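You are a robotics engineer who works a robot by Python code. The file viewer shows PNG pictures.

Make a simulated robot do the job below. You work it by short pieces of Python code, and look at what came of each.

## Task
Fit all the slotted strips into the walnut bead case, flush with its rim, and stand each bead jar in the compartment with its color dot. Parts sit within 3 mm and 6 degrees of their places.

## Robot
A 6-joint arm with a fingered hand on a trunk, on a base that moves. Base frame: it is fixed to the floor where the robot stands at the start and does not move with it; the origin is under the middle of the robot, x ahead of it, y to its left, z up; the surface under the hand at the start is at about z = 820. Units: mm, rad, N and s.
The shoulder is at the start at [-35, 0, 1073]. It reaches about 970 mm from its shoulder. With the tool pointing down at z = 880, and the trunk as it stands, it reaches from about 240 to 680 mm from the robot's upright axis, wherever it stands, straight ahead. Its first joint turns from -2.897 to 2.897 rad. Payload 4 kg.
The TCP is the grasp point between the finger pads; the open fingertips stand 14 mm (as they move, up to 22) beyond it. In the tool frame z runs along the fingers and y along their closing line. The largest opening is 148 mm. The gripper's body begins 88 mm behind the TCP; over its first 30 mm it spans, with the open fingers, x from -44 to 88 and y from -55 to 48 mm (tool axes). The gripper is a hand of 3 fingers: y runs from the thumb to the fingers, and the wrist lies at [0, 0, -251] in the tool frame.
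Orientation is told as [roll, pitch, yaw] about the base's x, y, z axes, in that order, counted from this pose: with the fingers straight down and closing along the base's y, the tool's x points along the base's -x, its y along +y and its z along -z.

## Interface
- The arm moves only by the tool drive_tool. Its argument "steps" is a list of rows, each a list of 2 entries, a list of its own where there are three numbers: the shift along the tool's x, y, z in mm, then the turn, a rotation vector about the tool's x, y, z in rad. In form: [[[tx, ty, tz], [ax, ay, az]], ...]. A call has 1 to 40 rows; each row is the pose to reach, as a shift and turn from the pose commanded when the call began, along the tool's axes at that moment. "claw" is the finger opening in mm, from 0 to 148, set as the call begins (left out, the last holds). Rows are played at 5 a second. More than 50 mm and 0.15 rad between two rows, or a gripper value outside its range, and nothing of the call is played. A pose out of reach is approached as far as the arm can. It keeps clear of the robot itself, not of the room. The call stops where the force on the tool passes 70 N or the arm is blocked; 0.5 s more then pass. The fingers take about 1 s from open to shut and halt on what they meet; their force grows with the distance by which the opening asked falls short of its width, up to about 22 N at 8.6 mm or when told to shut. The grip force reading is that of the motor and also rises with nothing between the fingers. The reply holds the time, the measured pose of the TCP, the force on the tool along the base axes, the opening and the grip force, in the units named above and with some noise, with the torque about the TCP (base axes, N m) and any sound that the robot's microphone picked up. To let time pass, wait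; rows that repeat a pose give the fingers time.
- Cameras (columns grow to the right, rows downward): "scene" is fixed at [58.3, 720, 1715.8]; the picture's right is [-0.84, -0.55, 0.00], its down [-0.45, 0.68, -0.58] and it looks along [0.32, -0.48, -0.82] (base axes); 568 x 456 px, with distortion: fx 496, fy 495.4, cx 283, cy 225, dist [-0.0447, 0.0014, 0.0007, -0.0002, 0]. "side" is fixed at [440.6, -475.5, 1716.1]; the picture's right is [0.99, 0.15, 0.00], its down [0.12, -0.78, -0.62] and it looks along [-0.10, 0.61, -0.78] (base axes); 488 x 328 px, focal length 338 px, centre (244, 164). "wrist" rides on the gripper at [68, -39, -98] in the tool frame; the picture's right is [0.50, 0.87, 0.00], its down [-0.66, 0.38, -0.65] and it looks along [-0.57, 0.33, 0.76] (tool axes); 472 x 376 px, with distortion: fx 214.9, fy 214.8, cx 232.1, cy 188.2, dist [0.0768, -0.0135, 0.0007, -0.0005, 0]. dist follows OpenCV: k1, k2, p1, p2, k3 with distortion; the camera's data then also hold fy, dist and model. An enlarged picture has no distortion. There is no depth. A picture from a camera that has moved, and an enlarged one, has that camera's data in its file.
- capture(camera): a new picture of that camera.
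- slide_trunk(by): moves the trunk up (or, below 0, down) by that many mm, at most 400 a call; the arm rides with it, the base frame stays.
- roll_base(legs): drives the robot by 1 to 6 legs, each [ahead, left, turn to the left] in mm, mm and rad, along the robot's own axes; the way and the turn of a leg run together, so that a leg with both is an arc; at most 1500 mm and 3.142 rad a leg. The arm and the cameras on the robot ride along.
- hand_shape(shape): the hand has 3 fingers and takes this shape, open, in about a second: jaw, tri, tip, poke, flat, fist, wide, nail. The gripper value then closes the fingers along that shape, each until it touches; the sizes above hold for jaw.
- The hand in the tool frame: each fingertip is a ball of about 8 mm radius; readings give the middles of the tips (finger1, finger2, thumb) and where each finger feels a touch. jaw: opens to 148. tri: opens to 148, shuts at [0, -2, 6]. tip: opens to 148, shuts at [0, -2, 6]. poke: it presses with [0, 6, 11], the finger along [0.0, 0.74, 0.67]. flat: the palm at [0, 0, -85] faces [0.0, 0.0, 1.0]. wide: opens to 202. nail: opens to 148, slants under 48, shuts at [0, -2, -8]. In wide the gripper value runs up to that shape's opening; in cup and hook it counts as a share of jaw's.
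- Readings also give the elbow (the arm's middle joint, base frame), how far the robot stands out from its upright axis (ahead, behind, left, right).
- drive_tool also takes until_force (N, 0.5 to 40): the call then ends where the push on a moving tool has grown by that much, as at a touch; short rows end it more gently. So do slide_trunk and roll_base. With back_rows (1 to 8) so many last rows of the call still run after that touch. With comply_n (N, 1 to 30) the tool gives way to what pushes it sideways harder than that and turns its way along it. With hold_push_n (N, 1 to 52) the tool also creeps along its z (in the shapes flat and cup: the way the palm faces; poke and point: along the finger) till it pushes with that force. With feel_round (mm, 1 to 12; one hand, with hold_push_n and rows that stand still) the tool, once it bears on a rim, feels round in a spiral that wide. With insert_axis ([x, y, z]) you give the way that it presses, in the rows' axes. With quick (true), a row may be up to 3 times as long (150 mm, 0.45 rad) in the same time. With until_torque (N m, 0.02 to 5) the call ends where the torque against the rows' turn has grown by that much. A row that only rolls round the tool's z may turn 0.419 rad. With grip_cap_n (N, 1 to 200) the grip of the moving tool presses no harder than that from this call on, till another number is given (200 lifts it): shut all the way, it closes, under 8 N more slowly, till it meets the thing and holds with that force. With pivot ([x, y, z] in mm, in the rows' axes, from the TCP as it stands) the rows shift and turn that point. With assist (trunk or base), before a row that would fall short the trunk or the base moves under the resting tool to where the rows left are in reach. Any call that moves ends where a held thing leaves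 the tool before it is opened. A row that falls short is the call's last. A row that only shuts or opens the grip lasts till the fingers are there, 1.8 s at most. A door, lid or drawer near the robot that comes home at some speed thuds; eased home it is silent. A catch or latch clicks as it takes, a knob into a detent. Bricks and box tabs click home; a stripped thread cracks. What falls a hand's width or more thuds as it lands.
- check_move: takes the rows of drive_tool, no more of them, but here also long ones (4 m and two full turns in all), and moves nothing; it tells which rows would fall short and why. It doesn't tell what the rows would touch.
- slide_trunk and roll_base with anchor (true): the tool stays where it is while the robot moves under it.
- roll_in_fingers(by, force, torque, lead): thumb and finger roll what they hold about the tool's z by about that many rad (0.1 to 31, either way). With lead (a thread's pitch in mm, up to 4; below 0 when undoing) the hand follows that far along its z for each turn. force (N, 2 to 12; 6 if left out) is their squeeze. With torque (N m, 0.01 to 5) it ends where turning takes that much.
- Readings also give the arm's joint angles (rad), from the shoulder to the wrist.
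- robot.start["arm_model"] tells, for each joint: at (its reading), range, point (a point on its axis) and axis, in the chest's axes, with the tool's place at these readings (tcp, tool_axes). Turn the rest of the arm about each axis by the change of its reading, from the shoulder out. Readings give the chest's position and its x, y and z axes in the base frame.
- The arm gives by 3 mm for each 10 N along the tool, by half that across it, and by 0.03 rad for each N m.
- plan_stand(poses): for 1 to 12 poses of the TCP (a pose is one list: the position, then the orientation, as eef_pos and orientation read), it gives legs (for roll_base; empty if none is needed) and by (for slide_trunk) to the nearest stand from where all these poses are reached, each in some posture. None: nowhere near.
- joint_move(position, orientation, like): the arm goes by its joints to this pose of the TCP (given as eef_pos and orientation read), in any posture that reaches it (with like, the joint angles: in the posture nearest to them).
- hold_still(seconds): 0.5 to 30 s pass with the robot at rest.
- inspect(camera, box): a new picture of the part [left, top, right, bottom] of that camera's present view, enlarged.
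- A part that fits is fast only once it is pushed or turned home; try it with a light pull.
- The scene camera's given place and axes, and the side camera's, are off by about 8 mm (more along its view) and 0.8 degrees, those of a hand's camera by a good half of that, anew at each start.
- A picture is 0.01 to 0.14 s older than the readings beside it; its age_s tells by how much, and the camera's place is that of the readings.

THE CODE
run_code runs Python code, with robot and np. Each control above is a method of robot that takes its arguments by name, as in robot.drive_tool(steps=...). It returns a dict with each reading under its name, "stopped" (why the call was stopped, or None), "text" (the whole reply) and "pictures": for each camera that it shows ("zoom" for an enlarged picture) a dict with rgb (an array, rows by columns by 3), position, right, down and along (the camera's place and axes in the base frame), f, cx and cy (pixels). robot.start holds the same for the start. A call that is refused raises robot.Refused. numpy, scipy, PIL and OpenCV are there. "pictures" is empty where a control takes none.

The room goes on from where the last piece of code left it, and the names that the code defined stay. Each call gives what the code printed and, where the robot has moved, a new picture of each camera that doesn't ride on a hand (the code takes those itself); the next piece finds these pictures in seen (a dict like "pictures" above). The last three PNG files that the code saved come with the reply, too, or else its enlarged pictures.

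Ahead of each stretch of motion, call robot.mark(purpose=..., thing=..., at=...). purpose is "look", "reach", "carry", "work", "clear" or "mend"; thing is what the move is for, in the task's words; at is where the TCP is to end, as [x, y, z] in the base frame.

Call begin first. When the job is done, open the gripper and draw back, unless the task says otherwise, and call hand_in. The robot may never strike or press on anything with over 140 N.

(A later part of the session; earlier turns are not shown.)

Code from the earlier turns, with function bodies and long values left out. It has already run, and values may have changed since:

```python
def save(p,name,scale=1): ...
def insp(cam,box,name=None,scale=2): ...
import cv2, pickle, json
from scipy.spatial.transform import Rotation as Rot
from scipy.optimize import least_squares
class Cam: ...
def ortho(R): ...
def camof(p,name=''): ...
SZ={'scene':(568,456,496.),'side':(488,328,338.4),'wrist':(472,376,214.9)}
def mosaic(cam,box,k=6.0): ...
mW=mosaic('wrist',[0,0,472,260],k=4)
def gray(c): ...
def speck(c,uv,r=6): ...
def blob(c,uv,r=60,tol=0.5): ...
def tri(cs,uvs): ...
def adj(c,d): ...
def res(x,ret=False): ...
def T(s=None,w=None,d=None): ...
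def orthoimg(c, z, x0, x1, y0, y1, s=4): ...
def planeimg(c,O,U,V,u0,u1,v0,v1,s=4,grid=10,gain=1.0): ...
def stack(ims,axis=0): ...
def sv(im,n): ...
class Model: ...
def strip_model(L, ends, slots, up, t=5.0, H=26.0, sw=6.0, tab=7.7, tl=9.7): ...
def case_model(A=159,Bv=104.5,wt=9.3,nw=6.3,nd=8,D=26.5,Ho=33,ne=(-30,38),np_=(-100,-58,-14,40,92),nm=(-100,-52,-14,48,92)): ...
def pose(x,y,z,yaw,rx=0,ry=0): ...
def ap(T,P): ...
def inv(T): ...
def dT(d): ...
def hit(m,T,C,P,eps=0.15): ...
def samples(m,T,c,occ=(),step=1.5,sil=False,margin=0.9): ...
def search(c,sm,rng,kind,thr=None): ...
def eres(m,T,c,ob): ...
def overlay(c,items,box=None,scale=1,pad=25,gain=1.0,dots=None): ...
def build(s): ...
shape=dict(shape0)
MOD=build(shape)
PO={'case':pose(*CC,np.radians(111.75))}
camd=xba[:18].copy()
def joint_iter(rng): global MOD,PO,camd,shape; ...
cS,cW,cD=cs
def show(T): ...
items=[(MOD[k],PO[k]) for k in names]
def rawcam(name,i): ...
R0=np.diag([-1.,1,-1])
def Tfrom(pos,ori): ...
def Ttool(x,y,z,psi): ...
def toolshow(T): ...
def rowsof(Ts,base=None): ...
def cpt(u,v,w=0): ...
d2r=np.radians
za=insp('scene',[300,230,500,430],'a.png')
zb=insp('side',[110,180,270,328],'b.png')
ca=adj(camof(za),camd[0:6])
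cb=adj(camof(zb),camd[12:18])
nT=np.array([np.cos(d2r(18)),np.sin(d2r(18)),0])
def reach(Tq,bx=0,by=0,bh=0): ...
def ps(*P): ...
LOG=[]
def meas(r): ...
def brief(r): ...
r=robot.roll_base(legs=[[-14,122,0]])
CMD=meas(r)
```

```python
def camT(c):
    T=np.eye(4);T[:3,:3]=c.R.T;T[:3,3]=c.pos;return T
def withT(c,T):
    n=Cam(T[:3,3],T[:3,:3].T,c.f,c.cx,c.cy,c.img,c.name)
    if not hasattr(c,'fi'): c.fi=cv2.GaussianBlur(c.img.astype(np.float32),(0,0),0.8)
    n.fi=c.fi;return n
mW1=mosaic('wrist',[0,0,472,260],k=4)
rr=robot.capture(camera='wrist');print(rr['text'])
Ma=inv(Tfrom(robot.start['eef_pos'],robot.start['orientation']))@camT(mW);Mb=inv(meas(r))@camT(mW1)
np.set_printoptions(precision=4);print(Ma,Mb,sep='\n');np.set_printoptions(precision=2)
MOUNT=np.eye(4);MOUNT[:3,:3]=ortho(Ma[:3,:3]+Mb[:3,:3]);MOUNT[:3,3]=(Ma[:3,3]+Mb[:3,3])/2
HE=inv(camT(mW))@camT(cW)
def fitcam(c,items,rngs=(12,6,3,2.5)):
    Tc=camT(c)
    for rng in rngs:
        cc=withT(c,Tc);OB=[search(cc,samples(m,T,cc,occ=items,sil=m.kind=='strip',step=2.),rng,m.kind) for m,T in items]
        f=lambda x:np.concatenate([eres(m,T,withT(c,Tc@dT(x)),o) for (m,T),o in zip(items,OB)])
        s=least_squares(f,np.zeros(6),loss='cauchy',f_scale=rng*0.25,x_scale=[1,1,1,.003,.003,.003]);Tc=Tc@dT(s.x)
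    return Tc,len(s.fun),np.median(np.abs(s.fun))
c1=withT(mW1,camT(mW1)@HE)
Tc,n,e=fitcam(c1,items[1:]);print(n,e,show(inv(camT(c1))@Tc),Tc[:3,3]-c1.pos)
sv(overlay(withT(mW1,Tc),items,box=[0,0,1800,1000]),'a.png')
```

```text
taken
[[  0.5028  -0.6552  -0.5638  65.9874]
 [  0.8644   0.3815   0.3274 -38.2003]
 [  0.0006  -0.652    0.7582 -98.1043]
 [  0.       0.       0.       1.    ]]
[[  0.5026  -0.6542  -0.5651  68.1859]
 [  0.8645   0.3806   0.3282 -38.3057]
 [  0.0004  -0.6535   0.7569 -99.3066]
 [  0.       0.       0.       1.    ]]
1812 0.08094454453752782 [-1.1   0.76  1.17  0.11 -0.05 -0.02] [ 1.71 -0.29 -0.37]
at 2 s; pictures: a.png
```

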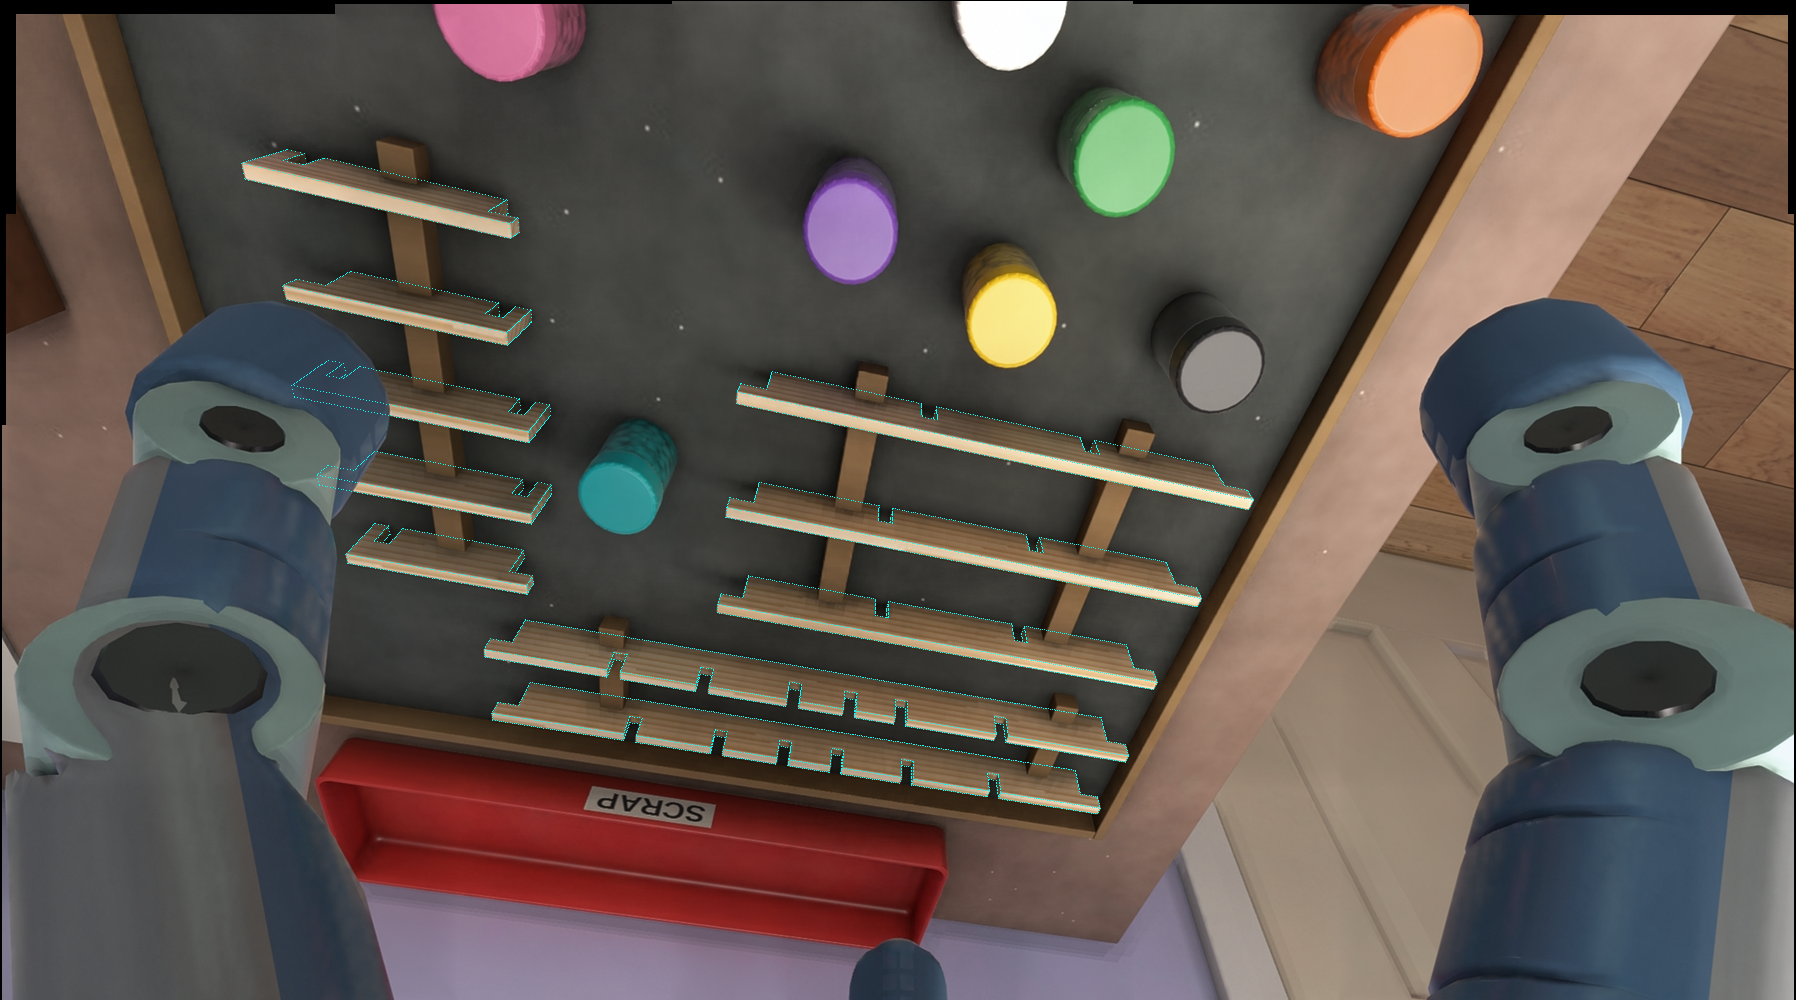

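```python
from scipy.spatial.transform import Slerp
from scipy.ndimage import gaussian_filter1d
PSI=[0.0]
def curpsi():
    e=Rot.from_matrix(CMD[:3,:3]@R0).as_euler('xyz');return e[2]+2*np.pi*np.round((PSI[0]-e[2])/(2*np.pi)),e[0],e[1]
def path(keys,vmax=42,wmax=0.135,blend=14,ramp=3,end=2):
    # keys: [x,y,z,psi(,roll,pitch)], psi unwrapped; rounded corners, eased start and end
    p,rx,ry=curpsi();K=[np.r_[CMD[:3,3],p,rx,ry]]+[np.r_[k,np.zeros(6-len(k))] for k in keys];K=np.array(K,float)
    d=np.maximum(np.linalg.norm(np.diff(K[:,:3],axis=0),axis=1)/vmax,np.linalg.norm(np.diff(K[:,3:],axis=0),axis=1)/wmax)+1e-6
    s=np.r_[0,np.cumsum(d)];N=800;ss=np.linspace(0,s[-1],N)
    D=np.stack([np.interp(ss,s,K[:,j]) for j in range(6)],1)
    if len(K)>2:
        sg=blend/vmax/s[-1]*N;pad=min(N-1,int(4*sg)+1)
        Dp=np.r_[2*D[0]-D[pad:0:-1],D,2*D[-1]-D[-2:-pad-2:-1]];D=gaussian_filter1d(Dp,sg,axis=0,mode='nearest')[pad:pad+N];D[-1]=K[-1]
    n=1
    while True:
        i=np.arange(n);v=np.minimum(1,np.minimum((i+1)/ramp,(n-i)/(ramp+0.5)))
        if v.sum()>=s[-1]:break
        n+=1
    q=np.cumsum(v)/v.sum()*s[-1];Q=np.stack([np.interp(q,ss,D[:,j]) for j in range(6)],1)
    return Q
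def Tq(q): return Tfrom(q[:3],[q[4],q[5],q[3]])
def drive(Q,hold=0,**kw):
    global CMD,last
    Ts=[Tq(q) for q in Q];Ts+=[Ts[-1]]*hold
    r=robot.drive_tool(steps=rowsof(Ts),**kw);last=r
    if r['stopped']: CMD=meas(r);print('STOPPED',r['text'])
    else: CMD=Ts[-1]
    PSI[0]=Q[-1][3];LOG.append((CMD.copy(),{k:v for k,v in r.items() if k!='pictures'}))
    print(brief(r));return r
def chk(Q): return robot.check_move(steps=rowsof([Tq(q) for q in Q]))['text'].split('\n')[0]
g=ap(PO['L1'],[33,0,0]);psi=d2r(108.04)
g=g+3.5*np.array([-np.sin(psi),np.cos(psi),0])
Q=path([[g[0]-8,g[1]-4,935,psi],[g[0],g[1],900,psi]]);print(len(Q),chk(Q))
robot.mark(purpose='reach',thing='far long slotted strip',at=[float(g[0]),float(g[1]),854.])
if chk(Q).startswith('every'):
    r=drive(Q,hold=1,claw=32);print(r['text']);print(toolshow(CMD))
    w2=mosaic('wrist',[0,0,472,376],k=3);sv(w2.img,'a.png')
```

```text
18 every row is in reach
t=6.0 pose=[542.4  510.5  899.9    0.11  -0.11 108.12] F=[-0.9, 0.1, -0.4] M=[-0.04, 0.02, 0.01] w=30.5 gf=0.1 stop=None
t: 6.0
eef_pos: [542.4, 510.5, 899.9]
orientation: [0.002, -0.002, 1.887]
force: [-0.9, 0.1, -0.4]
wrist_torque: [-0.04, 0.02, 0.01]
grip_width: 30.5
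gripper_force: 0.1
shape: jaw
fingertips: [[20.2, 12.3, 5.5], [-20.2, 12.2, 5.7], [0.3, -24.0, 6.2]]
joint angles: [-0.597, 1.049, 0.0, 0.565, -0.094, 1.393, -2.85]
elbow: [257.4, 311.9, 1174.1]
joints allow a turn about the tool's z of: [5.76, -0.175]
trunk travel left (down, up): [-225.0, 92.0]
robot x, y, heading: [-9.8, 124.3, 0.001]
stands out: [641.0, 302.0, 442.0, 260.0]
chest position: [-77.2, 121.0, 1076.9]
chest axes: [[0.9857, 0.0, -0.1686], [0.0001, 1.0, 0.0], [0.1686, 0.0, 0.9857]]
[542.46 507.9  900.     0.     0.   108.04]
at 6 s; pictures: scene, side, a.png
```

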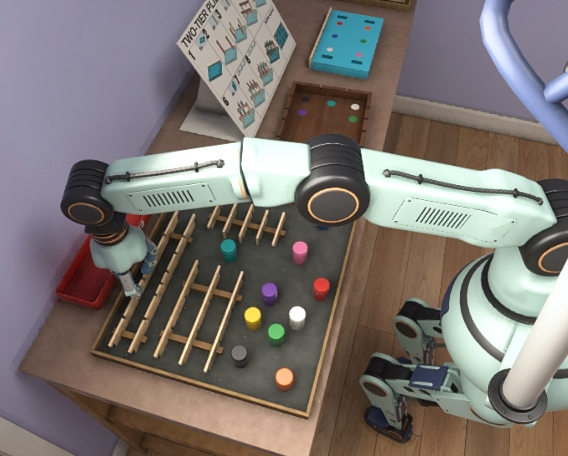

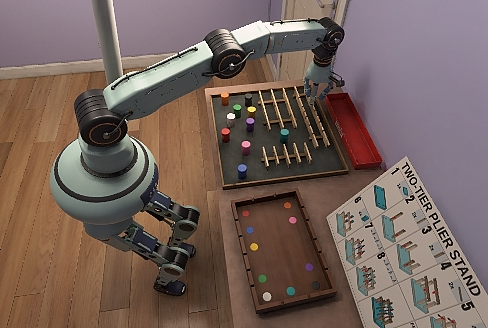

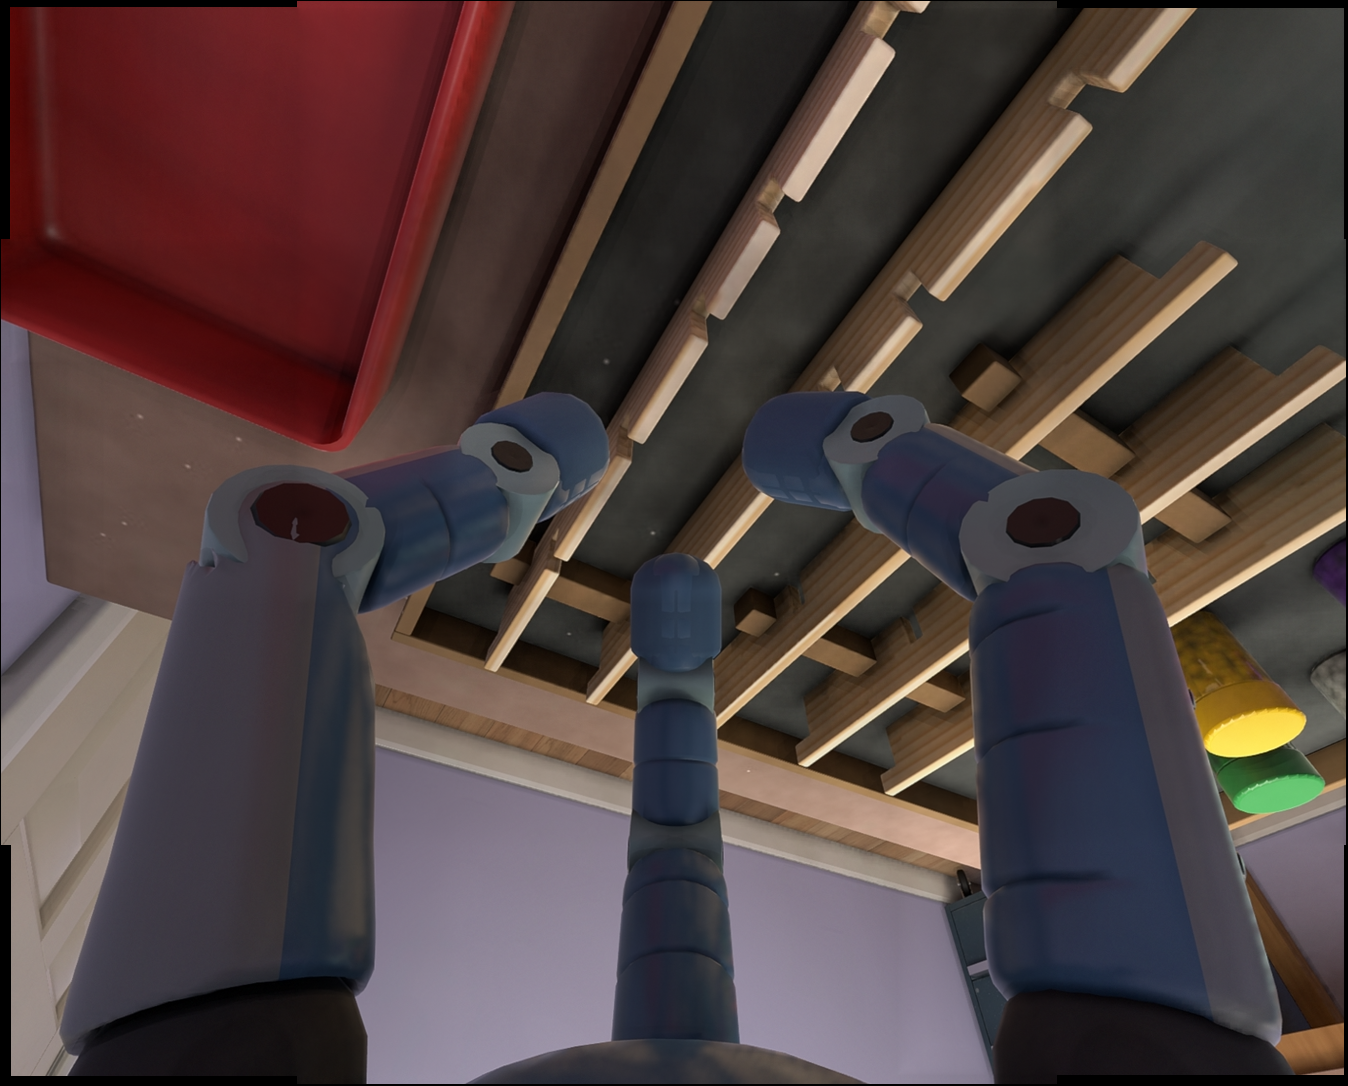

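```python
MC=MOUNT@HE
SH=[(Tfrom(robot.start['eef_pos'],robot.start['orientation']),camT(cW)),(Tfrom([333.1,402.3,1079.6],[0.001,-0.001,-0.003]),Tc)]
c2=withT(w2,meas(r)@MC)
Tc2,n,e=fitcam(c2,items[1:6],rngs=(25,15,8,4,3));print(n,e,show(inv(camT(c2))@Tc2),Tc2[:3,3]-c2.pos)
SH.append((meas(r),Tc2))
print('given mount',inv(meas(r))@camT(w2))
for Tt,Tcc in SH: M=inv(Tt)@Tcc;print(M[:3,3],np.degrees(Rot.from_matrix(MOUNT[:3,:3].T@M[:3,:3]).as_rotvec()))
def balls(im,c,Tt,tips,rad=8,box=(0,0),scale=1):
    for t in tips:
        P=ap(Tt,t);d=P-c.pos;L=np.linalg.norm(d);d/=L;a=np.cross(d,[0,0,1.]);a/=np.linalg.norm(a);b=np.cross(d,a)
        th=np.linspace(0,6.28,90);uv=c.proj(P+rad*(np.cos(th)[:,None]*a+np.sin(th)[:,None]*b))
        for p in (uv-box[:2])*scale: cv2.circle(im,(int(p[0]),int(p[1])),1,(255,255,0),-1)
    return im
box=[400,250,1000,750]
im=overlay(withT(w2,Tc2),items[1:6],box=box,scale=2.5,gain=1.3)
Mn=MOUNT@HE;Mn[:3,3]=[68,-39,-98]
sv(balls(im,withT(w2,Mn),np.eye(4),r['fingertips'],box=box,scale=2.5),'a.png')
```

```text
509 0.19444713157326685 [ 0.44  0.2  -0.18  0.01  0.04  0.24] [-0.32 -0.31  0.26]
given mount [[  0.5   -0.66  -0.56  67.64]
 [  0.87   0.38   0.33 -38.95]
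 [ -0.    -0.65   0.76 -98.61]
 [  0.     0.     0.     1.  ]]
[ 67.38 -39.7  -97.93] [-0.22 -0.59 -0.22]
[ 67.87 -40.09 -98.76] [-0.23 -0.63 -0.22]
[ 68.67 -39.35 -98.79] [-0.26 -0.54  0.03]
at 6 s; pictures: a.png
```

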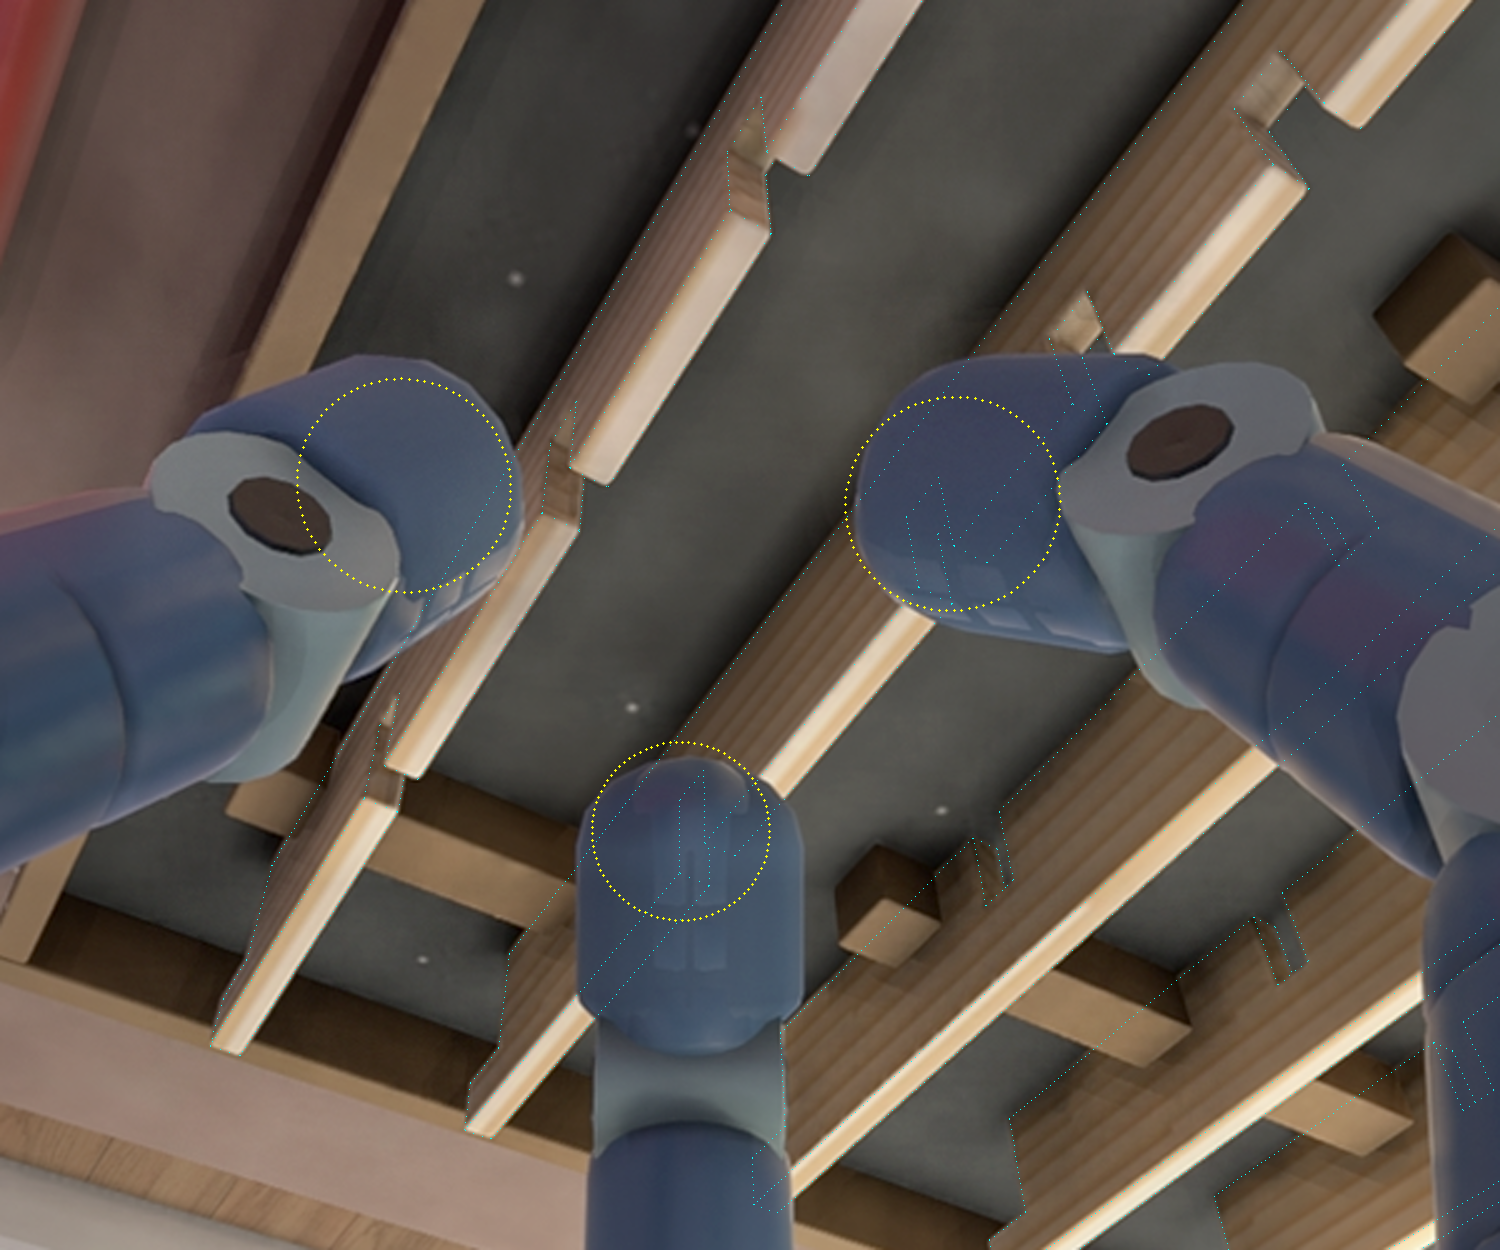

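```python
def fixedshot(name,P,half=None,k=6.0):
    i={'scene':0,'side':2}[name];raw=rawcam(name,i);uv=raw.proj(np.atleast_2d(P));W,H,_=SZ[name]
    m=half or 8
    box=[max(0,uv[:,0].min()-m),max(0,uv[:,1].min()-m),min(W,uv[:,0].max()+m),min(H,uv[:,1].max()+m)]
    for a,b,L in((0,2,W/k),(1,3,H/k)):
        if box[b]-box[a]<L: c=(box[a]+box[b])/2;box[a]=max(0,c-L/2);box[b]=box[a]+L
    return adj(mosaic(name,box,k),camd[6*i:6*i+6])
Tt=meas(r)
fs=fixedshot('scene',ap(Tt,[0,0,-30]));fd=fixedshot('side',ap(Tt,[0,0,-30]))
ims=[]
for c,sc in((fs,1.6),(fd,2.2)):
    im=cv2.resize(c.img,None,fx=sc,fy=sc,interpolation=cv2.INTER_CUBIC);ims.append(balls(im,c,Tt,r['fingertips'],scale=sc))
sv(stack(ims,1),'a.png')
```

```text
at 6 s; pictures: none, as the robot has not moved
```

View /workdir/runs/start0/a.png

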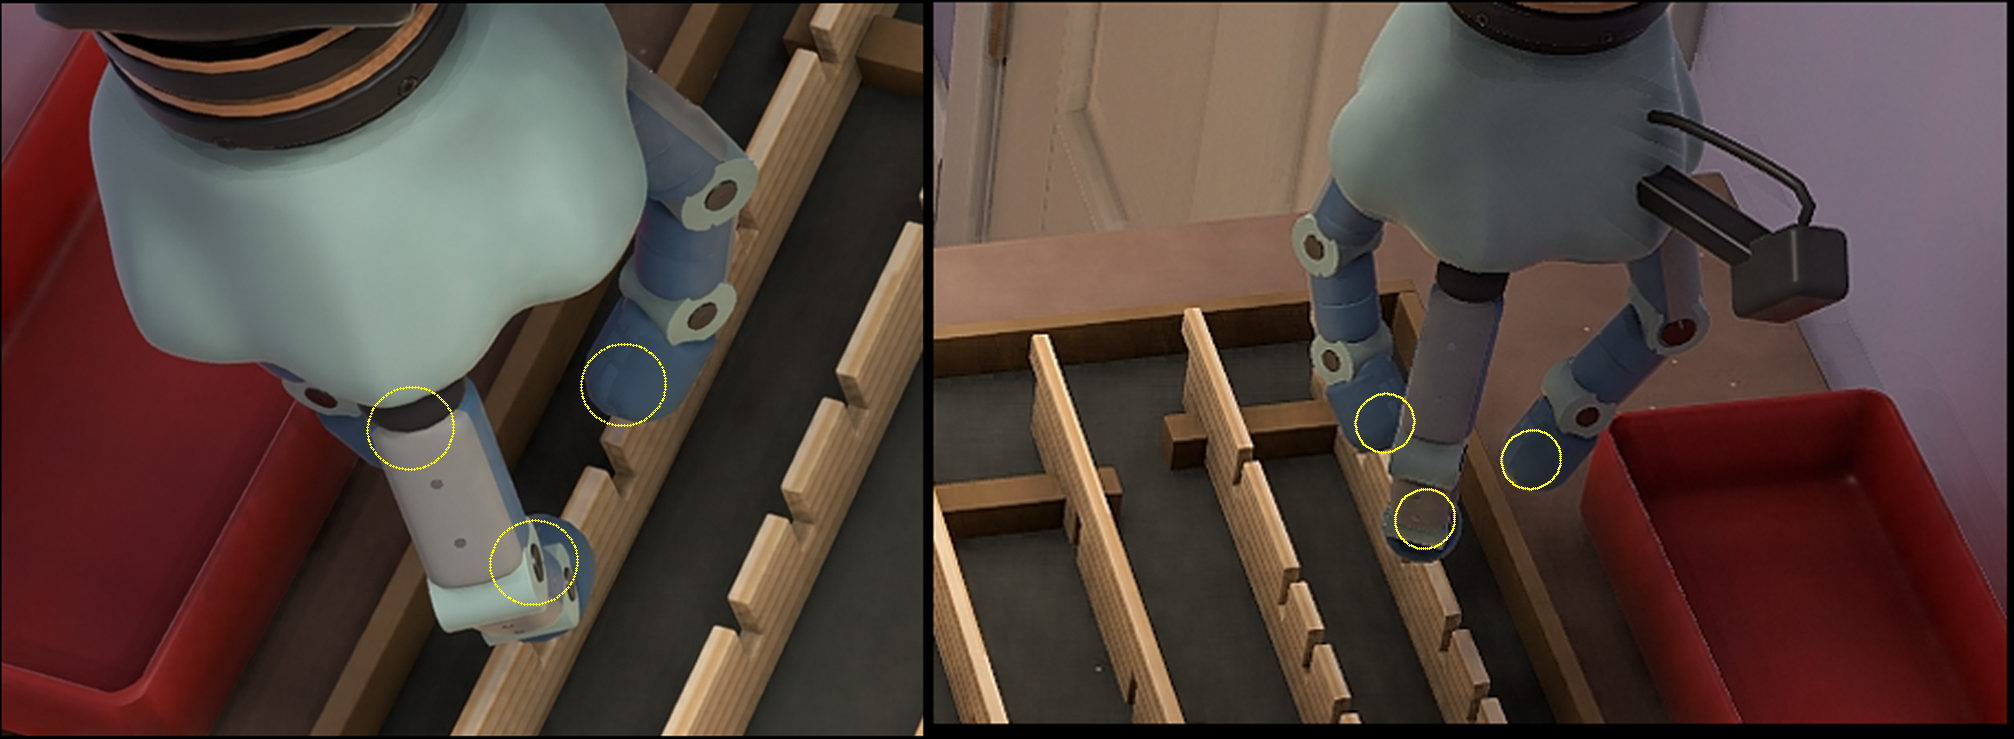

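```python
MC=np.eye(4);MC[:3,3]=[68.2,-39.6,-98.5];MC[:3,:3]=MOUNT[:3,:3]@Rot.from_rotvec(d2r([-0.24,-0.58,-0.12])).as_matrix()
ct=withT(w2,MC)
for uv in((511,456),(300,512)):
    d=ct.ray(np.array(uv,float));print('thumb joint',ct.pos+d*(8.5-ct.pos[0])/d[0])
CMD[:3,3]+=[0,2.4,0]
Q=path([[g[0],g[1],885,psi],[g[0],g[1],854,psi]],vmax=20,blend=5,ramp=2);print(Q)
r=drive(Q,until_force=8)
if not r['stopped']:
    r=drive(Q[-1:],hold=2,claw=0);print(r['text'])
    w3=mosaic('wrist',[0,0,472,300],k=3);sv(w3.img,'a.png')
```

```text
thumb joint [  8.5 -33.6 -15.4]
thumb joint [  8.5  -53.36 -41.91]
[[542.46 508.99 891.55   1.89   0.     0.  ]
 [542.46 507.91 874.53   1.89   0.     0.  ]
 [542.46 507.9  860.84   1.89   0.     0.  ]
 [542.46 507.9  854.     1.89   0.     0.  ]]
t=8.3 pose=[543.   507.3  854.1    0.11  -0.11 108.12] F=[0.0, 0.8, 0.1] M=[-0.03, 0.03, -0.01] w=30.5 gf=0.0 stop=None
t=10.1 pose=[543.   507.6  855.     0.11  -0.11 108.12] F=[2.6, 0.0, 0.3] M=[0.01, -0.04, 0.02] w=3.5 gf=22.9 stop=None
t: 10.1
eef_pos: [543.0, 507.6, 855.0]
orientation: [0.002, -0.002, 1.887]
force: [2.6, 0.0, 0.3]
mean force: [0.5, 0.19, -0.04]
wrist_torque: [0.01, -0.04, 0.02]
grip_width: 3.5
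gripper_force: 22.9
shape: jaw
fingertips: [[5.4, 4.7, 4.7], [-5.3, 3.8, 5.5], [0.3, -11.1, 6.3]]
touch: [-, -, [0.4, -6.1, 6.7]]
joint angles: [-0.586, 1.075, 0.0, 0.642, -0.096, 1.286, -2.85]
elbow: [261.1, 313.1, 1166.9]
joints allow a turn about the tool's z of: [5.76, -0.175]
trunk travel left (down, up): [-225.0, 92.0]
robot x, y, heading: [-9.8, 124.3, 0.001]
stands out: [641.0, 302.0, 439.0, 260.0]
chest position: [-76.9, 121.1, 1076.9]
chest axes: [[0.9856, -0.0001, -0.1688], [0.0001, 1.0, -0.0001], [0.1688, 0.0001, 0.9856]]
at 10 s; pictures: scene, side, a.png
```

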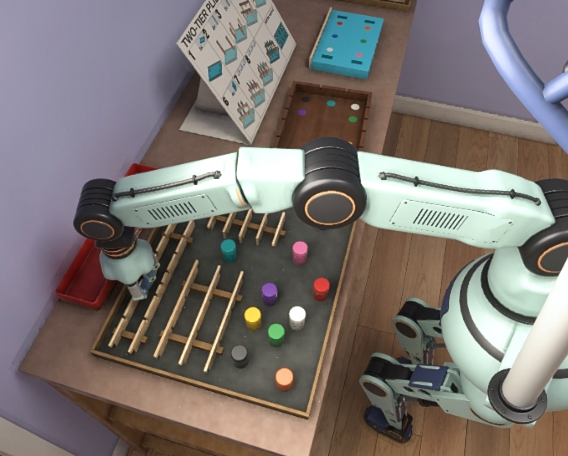

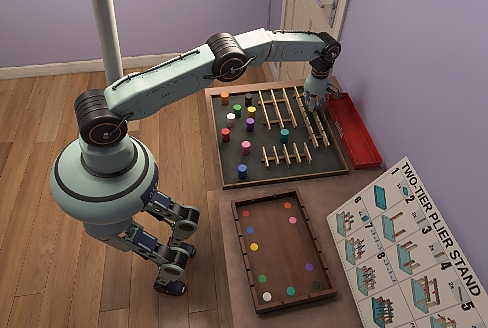

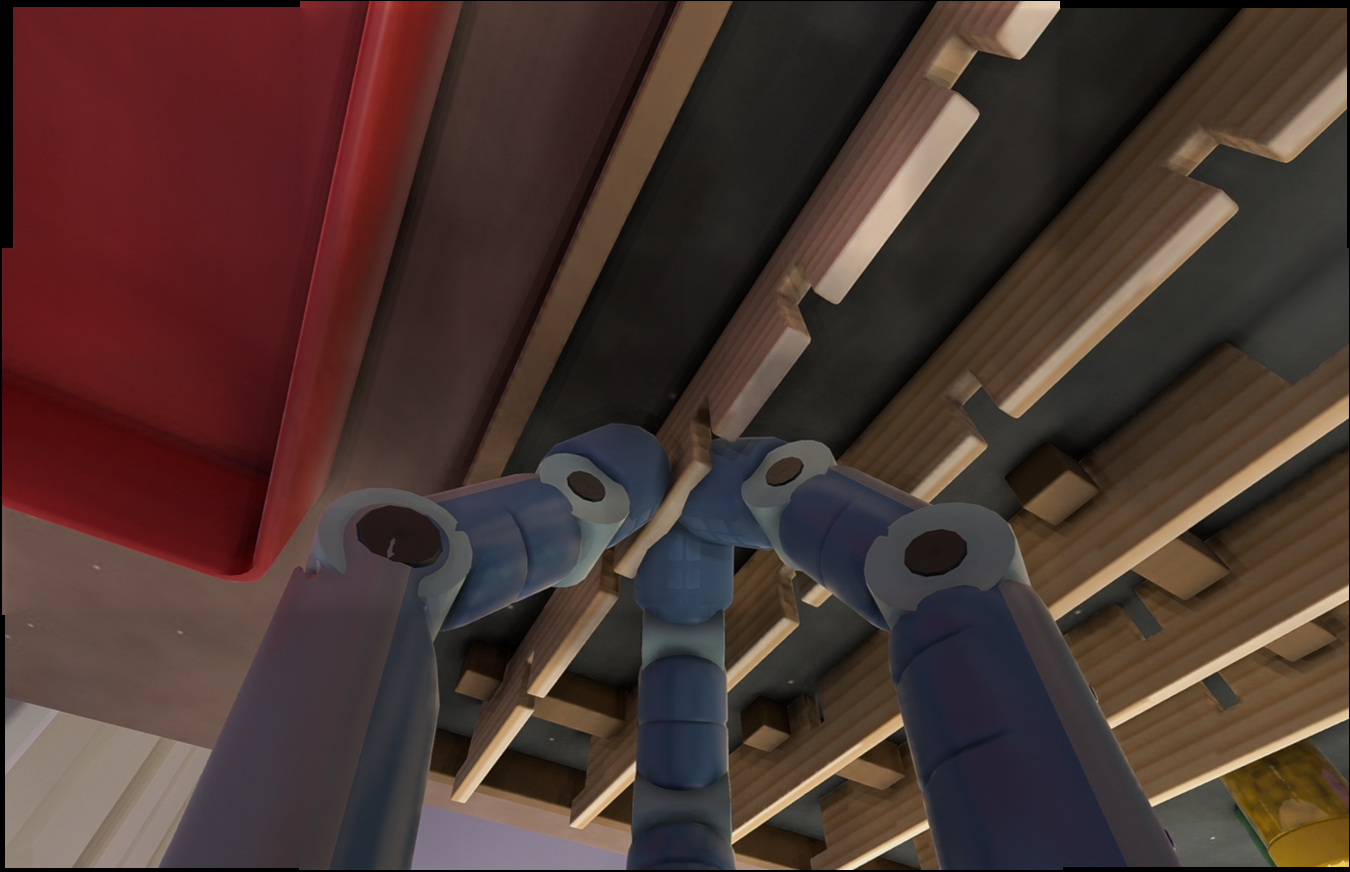

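```python
def fitobj(m,T,cs,occ=(),rngs=(12,6,3,2.5),sig=None,step=1.5,verbose=False):
    T0=T.copy()
    for rng in rngs:
        OB=[search(c,samples(m,T,c,occ=occ,sil=m.kind=='strip',step=step),rng,m.kind) for c in cs]
        def f(x):
            TT=T@dT(x);r=[eres(m,TT,c,o) for c,o in zip(cs,OB)]
            if sig is not None:
                D=inv(T0)@TT;r.append(np.r_[D[:3,3],Rot.from_matrix(D[:3,:3]).as_rotvec()]/sig*0.3)
            return np.concatenate(r)
        s=least_squares(f,np.zeros(6),loss='cauchy',f_scale=rng*0.25,x_scale=[1,1,1,.02,.01,.01]);T=T@dT(s.x)
    info=[(len(o['ei']),round(float(np.median(np.abs(eres(m,T,c,o)))),2) if len(o['ei']) else None) for c,o in zip(cs,OB)]
    return T,info
Tt=meas(r);c3=withT(w3,Tt@MC)
Tc3,n,e=fitcam(c3,items[2:6],rngs=(15,8,4,3));SH.append((Tt,Tc3));print(n,e,Tc3[:3,3]-c3.pos)
TL,info=fitobj(MOD['L1'],PO['L1'],[withT(w3,Tc3)]);print(show(TL),show(PO['L1']),info)
G0=MC@inv(Tc3)@TL;print('in hand',show(G0))
CMD[:3,3]+=[0.3,-0.3,0.3]
robot.mark(purpose='carry',thing='far long slotted strip',at=[float(a) for a in cpt(-33,-30,0)])
p=CMD[:3,3].copy()
Q=path([[p[0],p[1],880,psi],[p[0]-6,p[1]-8,925,psi]],vmax=22,blend=6,ramp=3)
r=drive(Q);print(r['fingertips'],r.get('touch'))
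w4=mosaic('wrist',[0,0,472,300],k=3)
G1,info=fitobj(MOD['L1'],G0,[withT(w4,MC)],rngs=(30,15,8,4,3));print('in hand',show(G1),info)
sv(overlay(withT(w4,MC),[(MOD['L1'],G1)],box=[0,0,1350,870]),'a.png')
```

```text
295 0.1540732988157993 [-0.18 -0.86 -0.67]
[555.22 477.37 856.5   -1.43  -0.28 108.04] [556.01 477.61 855.9    0.11  -0.   108.04] [(181, 0.11)]
in hand [  31.72   -2.66   -2.26  178.43    0.22 -180.  ]
t=11.8 pose=[537.1  498.6  923.7    0.11  -0.17 108.12] F=[-0.1, -0.1, -1.1] M=[-0.01, -0.02, -0.01] w=3.3 gf=21.6 stop=None
[[5.4, 4.7, 4.7], [-5.3, 3.8, 5.5], [-0.1, -9.6, 5.7]] [None, None, [-0.6, -6.2, 6.3]]
in hand [ 31.46  -3.    -5.03 179.9   -3.21 178.71] [(189, 0.15)]
at 12 s; pictures: scene, side, a.png
```

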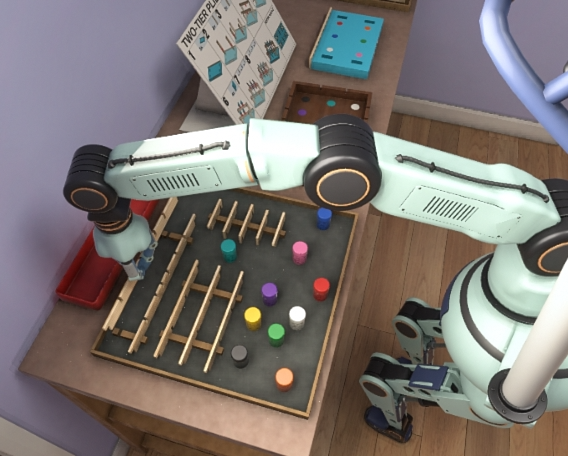

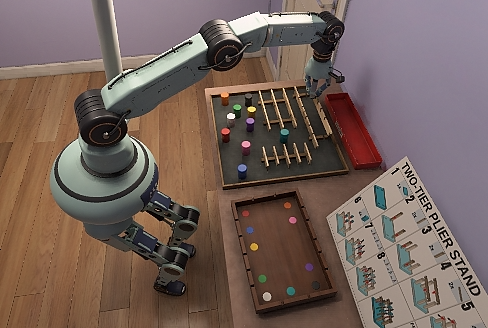

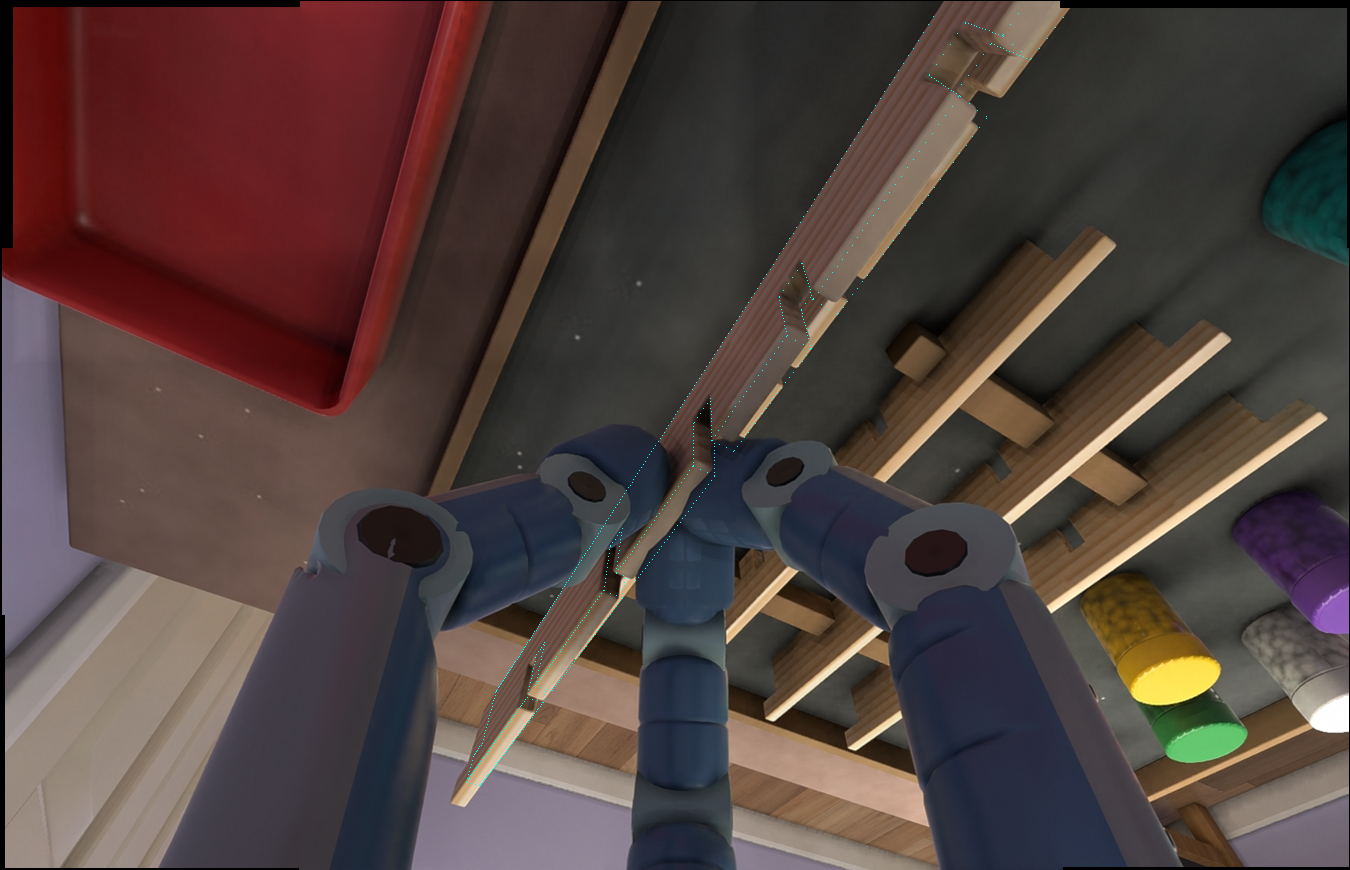

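```python
G1,info=fitobj(MOD['L1'],G0,[withT(w4,MC)],rngs=(4,3,2.5));print('in hand',show(G1),info)
def target(k):
    s=shape;hb=s['Bv']-s['gap'];h=np.pi/2
    Lp=hb-s['e1']+s['ov'];Lm=hb+s['e0']+s['ov']
    t={'L1':(0,s['e0'],np.pi),'L2':(0,s['e1'],0),'M1':(s['f0'],0,h),'M2':(s['f1'],0,-h),'M3':(s['f2'],0,h),
       'S1':(s['p0'],hb-Lp/2,h),'S4':(s['p1'],hb-Lp/2,-h),'S2':(s['m0'],-hb+Lm/2,h),'S5':(s['m1'],-hb+Lm/2,-h),'S3':(s['c0'],(s['e0']+s['e1'])/2,h)}[k]
    return PO['case']@pose(t[0],t[1],0,t[2])
def up(T,h): T=T.copy();T[2,3]+=h;return T
def qof(T,near):
    e=Rot.from_matrix(T[:3,:3]@R0).as_euler('xyz');return np.r_[T[:3,3],e[2]+2*np.pi*np.round((near-e[2])/(2*np.pi)),e[0],e[1]]
def sweep(Q,m,G):
    pts=np.array([[u,0,w] for u in np.linspace(-m.L/2,m.L/2,15) for w in(0,-27)]) if m is not None else np.zeros((0,3))
    hand=np.array([[95,-55,-110],[80,-46,-85],[0,-70,-42],[60,35,-42],[-60,35,-42],[-55,0,-130],[0,55,-130]])
    card=1e9;low=[]
    for q in Q:
        P=np.r_[ap(Tq(q)@G,pts),ap(Tq(q),hand)];C=ap(inv(PO['case']),P)
        d=(C[:,1]+168+(C[:,2]+29)*0.5625)*0.87;d=np.where(C[:,0]>60,np.hypot(np.maximum(d,0),C[:,0]-60),d);card=min(card,d.min());low.append(P[:,2].min())
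    return round(card),np.round(low).astype(int)
qh=qof(up(target('L1'),34)@inv(G1),d2r(-68));print(qh)
Q=path([[qh[0]-3,qh[1]+25,925,qh[3],qh[4],qh[5]],qh],blend=16);print(len(Q),chk(Q),sweep(Q,MOD['L1'],G1))
```

```text
in hand [  31.79   -2.98   -2.35 -178.57    0.54  179.78] [(198, 0.1)]
[514.33 -73.15 889.03  -1.2   -0.03   0.01]
27 every row is in reach (9, array([899, 899, 899, 899, 899, 899, 899, 899, 899, 900, 900, 900, 900, 900, 900, 900, 900, 900, 900, 900, 900, 901, 901, 900, 891, 874, 865]))
at 12 s; pictures: scene, side
```

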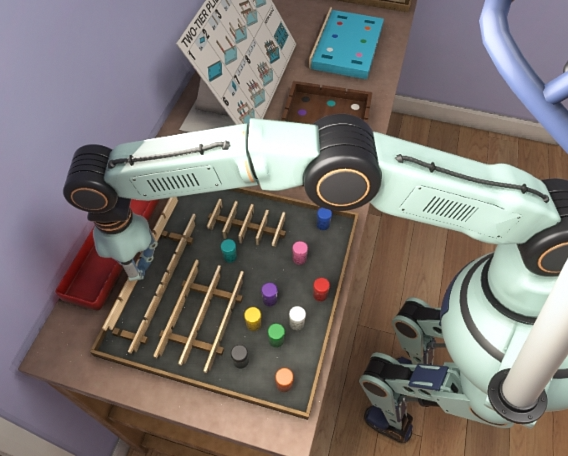

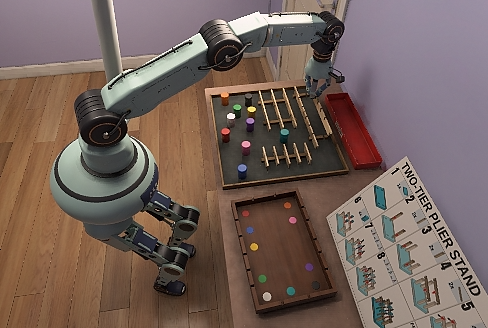

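```python
def spts(m,T): return ap(T,[[u,0,w] for u in(-m.L/2-5,m.L/2+5) for w in(5,-32)])
Tt=meas(r)
Tc4,n,e=fitcam(withT(w4,Tt@MC),items[3:6],rngs=(8,4,3));print(n,e,Tc4[:3,3]-(Tt@MC)[:3,3])
TL=Tc4@inv(MC)@G1
fs=fixedshot('scene',spts(MOD['L1'],TL),half=3);fd=fixedshot('side',spts(MOD['L1'],TL),half=3)
TL2,info=fitobj(MOD['L1'],TL,[withT(w4,Tc4),fs,fd],rngs=(4,3,2.5));G1=MC@inv(Tc4)@TL2;print(show(TL2),show(G1),info)
SH.append((Tt,Tc4))
qh=qof(up(target('L1'),34)@inv(G1),d2r(-68));print(qh)
Q=path([[455,200,928,d2r(-2),qh[4]/2,qh[5]/2],[qh[0]-8,qh[1]+25,922,qh[3],qh[4],qh[5]],qh],blend=22);print(len(Q),chk(Q),sweep(Q,MOD['L1'],G1))
if chk(Q).startswith('every') and sweep(Q,MOD['L1'],G1)[0]>30:
    r=drive(Q,hold=1)
    w5=mosaic('wrist',[0,0,472,300],k=3)
    sv(overlay(withT(w5,meas(r)@MC),[(MOD['L1'],meas(r)@G1),items[0]],box=[0,0,1350,870],gain=1.3),'a.png')
```

```text
279 0.07516286634514335 [-0.71  0.07  0.76]
[549.28 469.07 926.64   2.1   -0.71 108.26] [  31.99   -3.13   -2.29 -178.1     0.66  179.77] [(189, 0.28), (334, 0.18), (302, 0.09)]
[514.51 -73.28 888.99  -1.2   -0.03   0.01]
27 every row is in reach (55, array([899, 899, 899, 899, 900, 900, 900, 900, 901, 901, 901, 902, 902, 902, 902, 902, 902, 901, 901, 900, 900, 899, 899, 897, 888, 873, 865]))
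t=17.5 pose=[515.8  -73.9  889.9   -1.89   0.4  -68.35] F=[0.4, 0.2, -0.1] M=[0.0, 0.0, -0.01] w=3.3 gf=21.6 stop=None
at 18 s; pictures: scene, side, a.png
```

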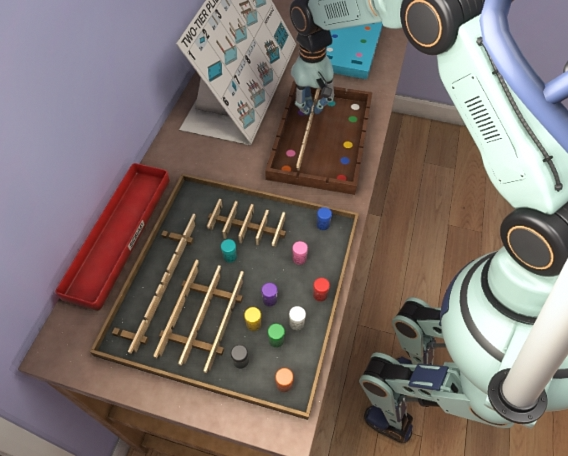

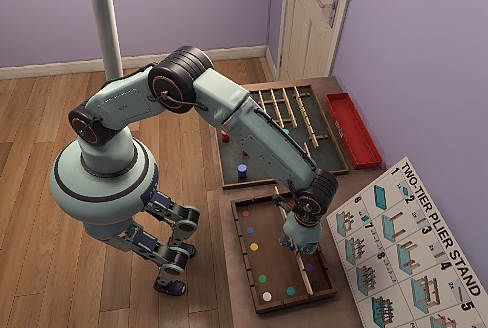

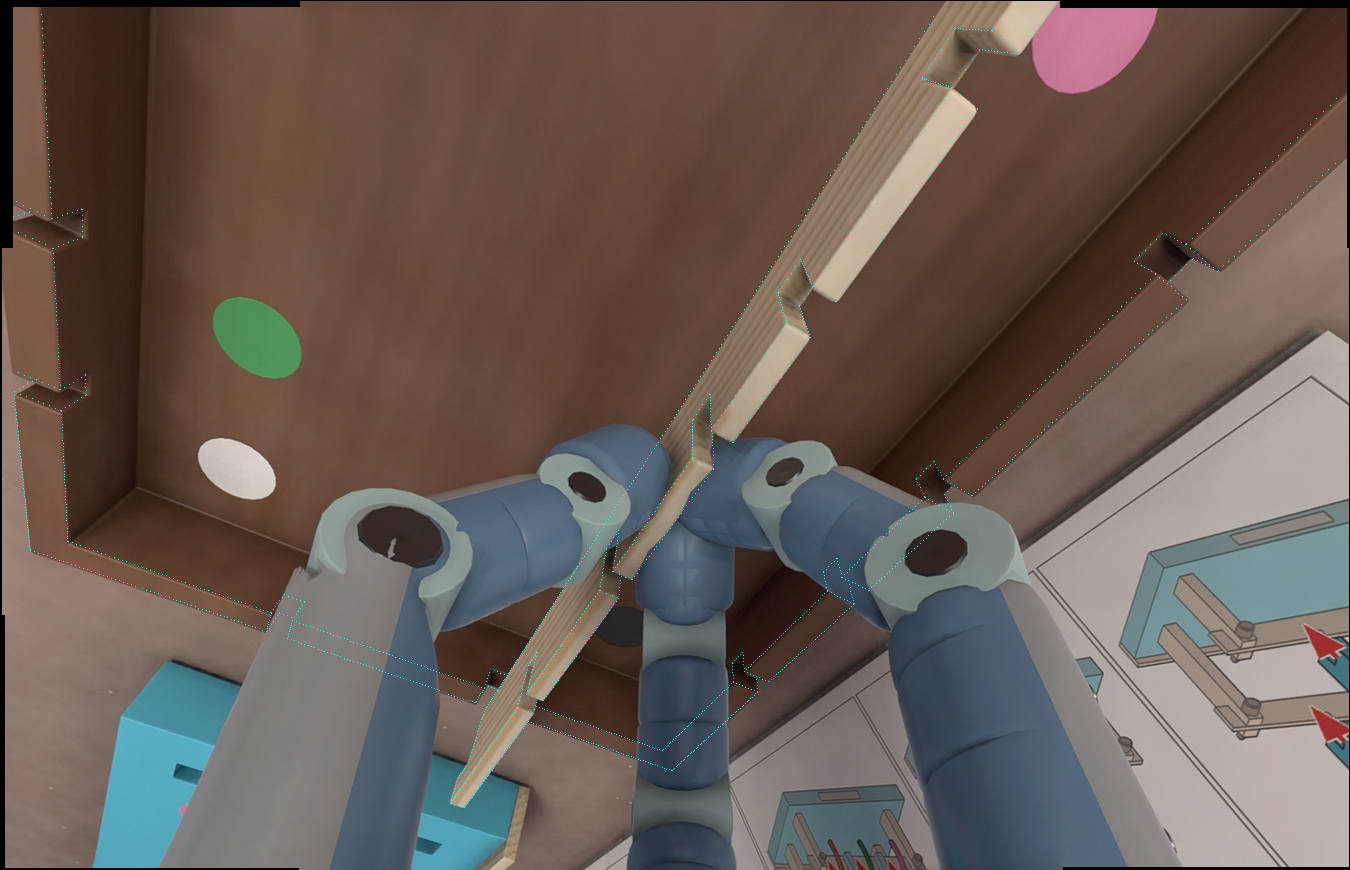

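```python
CASEPTS=ap(PO['case'],[[u,v,w] for u in(-162,162) for v in(-107,107) for w in(-10,36)])
def look(k,G,wimg=None,fixed=True,placed=(),rng=(5,3,2.5),draw=True):
    # strip k in the hand, against the case; returns tool pose, strip pose, in-hand pose
    global fs,fd,wl,cwl
    Tt=meas(last);wl=wimg or mosaic('wrist',[0,0,472,300],k=3)
    st=[(MOD['case'],PO['case'])]+[(MOD[j],PO[j]) for j in placed]
    G,i0=fitobj(MOD[k],G,[withT(wl,MC)],rngs=rng,sig=np.array([2,2,2,.01,.02,.02]))
    Tc=Tt@MC
    for rg in(14,8,4,3,2.5):
        cc=withT(wl,Tc);occ=st+[(MOD[k],Tc@inv(MC)@G)]
        OB=[search(cc,samples(m,T,cc,occ=occ,sil=m.kind=='strip',step=1.5),rg,m.kind) for m,T in st]
        f=lambda x:np.concatenate([eres(m,T,withT(wl,Tc@dT(x)),o) for (m,T),o in zip(st,OB)])
        s=least_squares(f,np.zeros(6),loss='cauchy',f_scale=rg*0.25,x_scale=[1,1,1,.003,.003,.003]);Tc=Tc@dT(s.x)
    cwl=withT(wl,Tc);Tv=Tc@inv(MC);SH.append((Tt,Tc))
    print('cam fit',len(s.fun),np.median(np.abs(s.fun)).round(2),'tool by vision',toolshow(Tv),'cmd',toolshow(CMD))
    Ts=Tv@G;E=inv(target(k))@Ts;print('wrist only  err',show(E),i0,'G',show(G))
    if fixed:
        fs=fixedshot('scene',spts(MOD[k],Ts),half=3);fd=fixedshot('side',spts(MOD[k],Ts),half=3)
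        Tf,i1=fitobj(MOD[k],Ts,[fs,fd],occ=st,rngs=(4,3,2.5),sig=np.array([2,2,2,.01,.02,.02]));print('fixed only  err',show(inv(target(k))@Tf),i1)
        Ts,i2=fitobj(MOD[k],Ts,[cwl,fs,fd],occ=st,rngs=(4,3,2.5));print('all cameras err',show(inv(target(k))@Ts),i2)
    E=inv(target(k))@Ts;L=MOD[k].L/2
    print('ends',ap(E,[-L,0,-8]).round(2)-[-L,0,-8],ap(E,[L,0,-8]).round(2)-[L,0,-8])
    if draw:
        its=st+[(MOD[k],Ts)];sv(overlay(cwl,its,box=[0,0,1350,870],gain=1.3),'a.png')
        if fixed: sv(stack([overlay(fs,its,box=[0,0,2000,2000],scale=1.4,gain=1.3),overlay(fd,its,box=[0,0,2000,2000],scale=1.4,gain=1.3)],1),'b.png')
    return Tv,Ts,inv(Tv)@Ts
Tv,Ts,G2=look('L1',G1,w5)
```

```text
cam fit 532 0.23 tool by vision [515.55 -73.8  889.17  -1.91   0.27 -68.49] cmd [514.51 -73.28 888.99  -1.9    0.65 -68.49]
wrist only  err [ 0.99  0.86 33.97  0.19 -0.39 -0.07] [(292, 0.13)] G [  31.86   -3.04   -2.3  -177.89    0.67  179.84]
fixed only  err [ 1.21  0.87 33.87 -0.08 -0.36 -0.01] [(379, 0.1), (288, 0.11)]
all cameras err [ 1.02  0.83 34.06  0.09 -0.29 -0.01] [(292, 0.23), (380, 0.22), (288, 0.14)]
ends [ 1.06  0.88 33.26] [ 1.06  0.8  34.85]
at 18 s; pictures: a.png, b.png
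```

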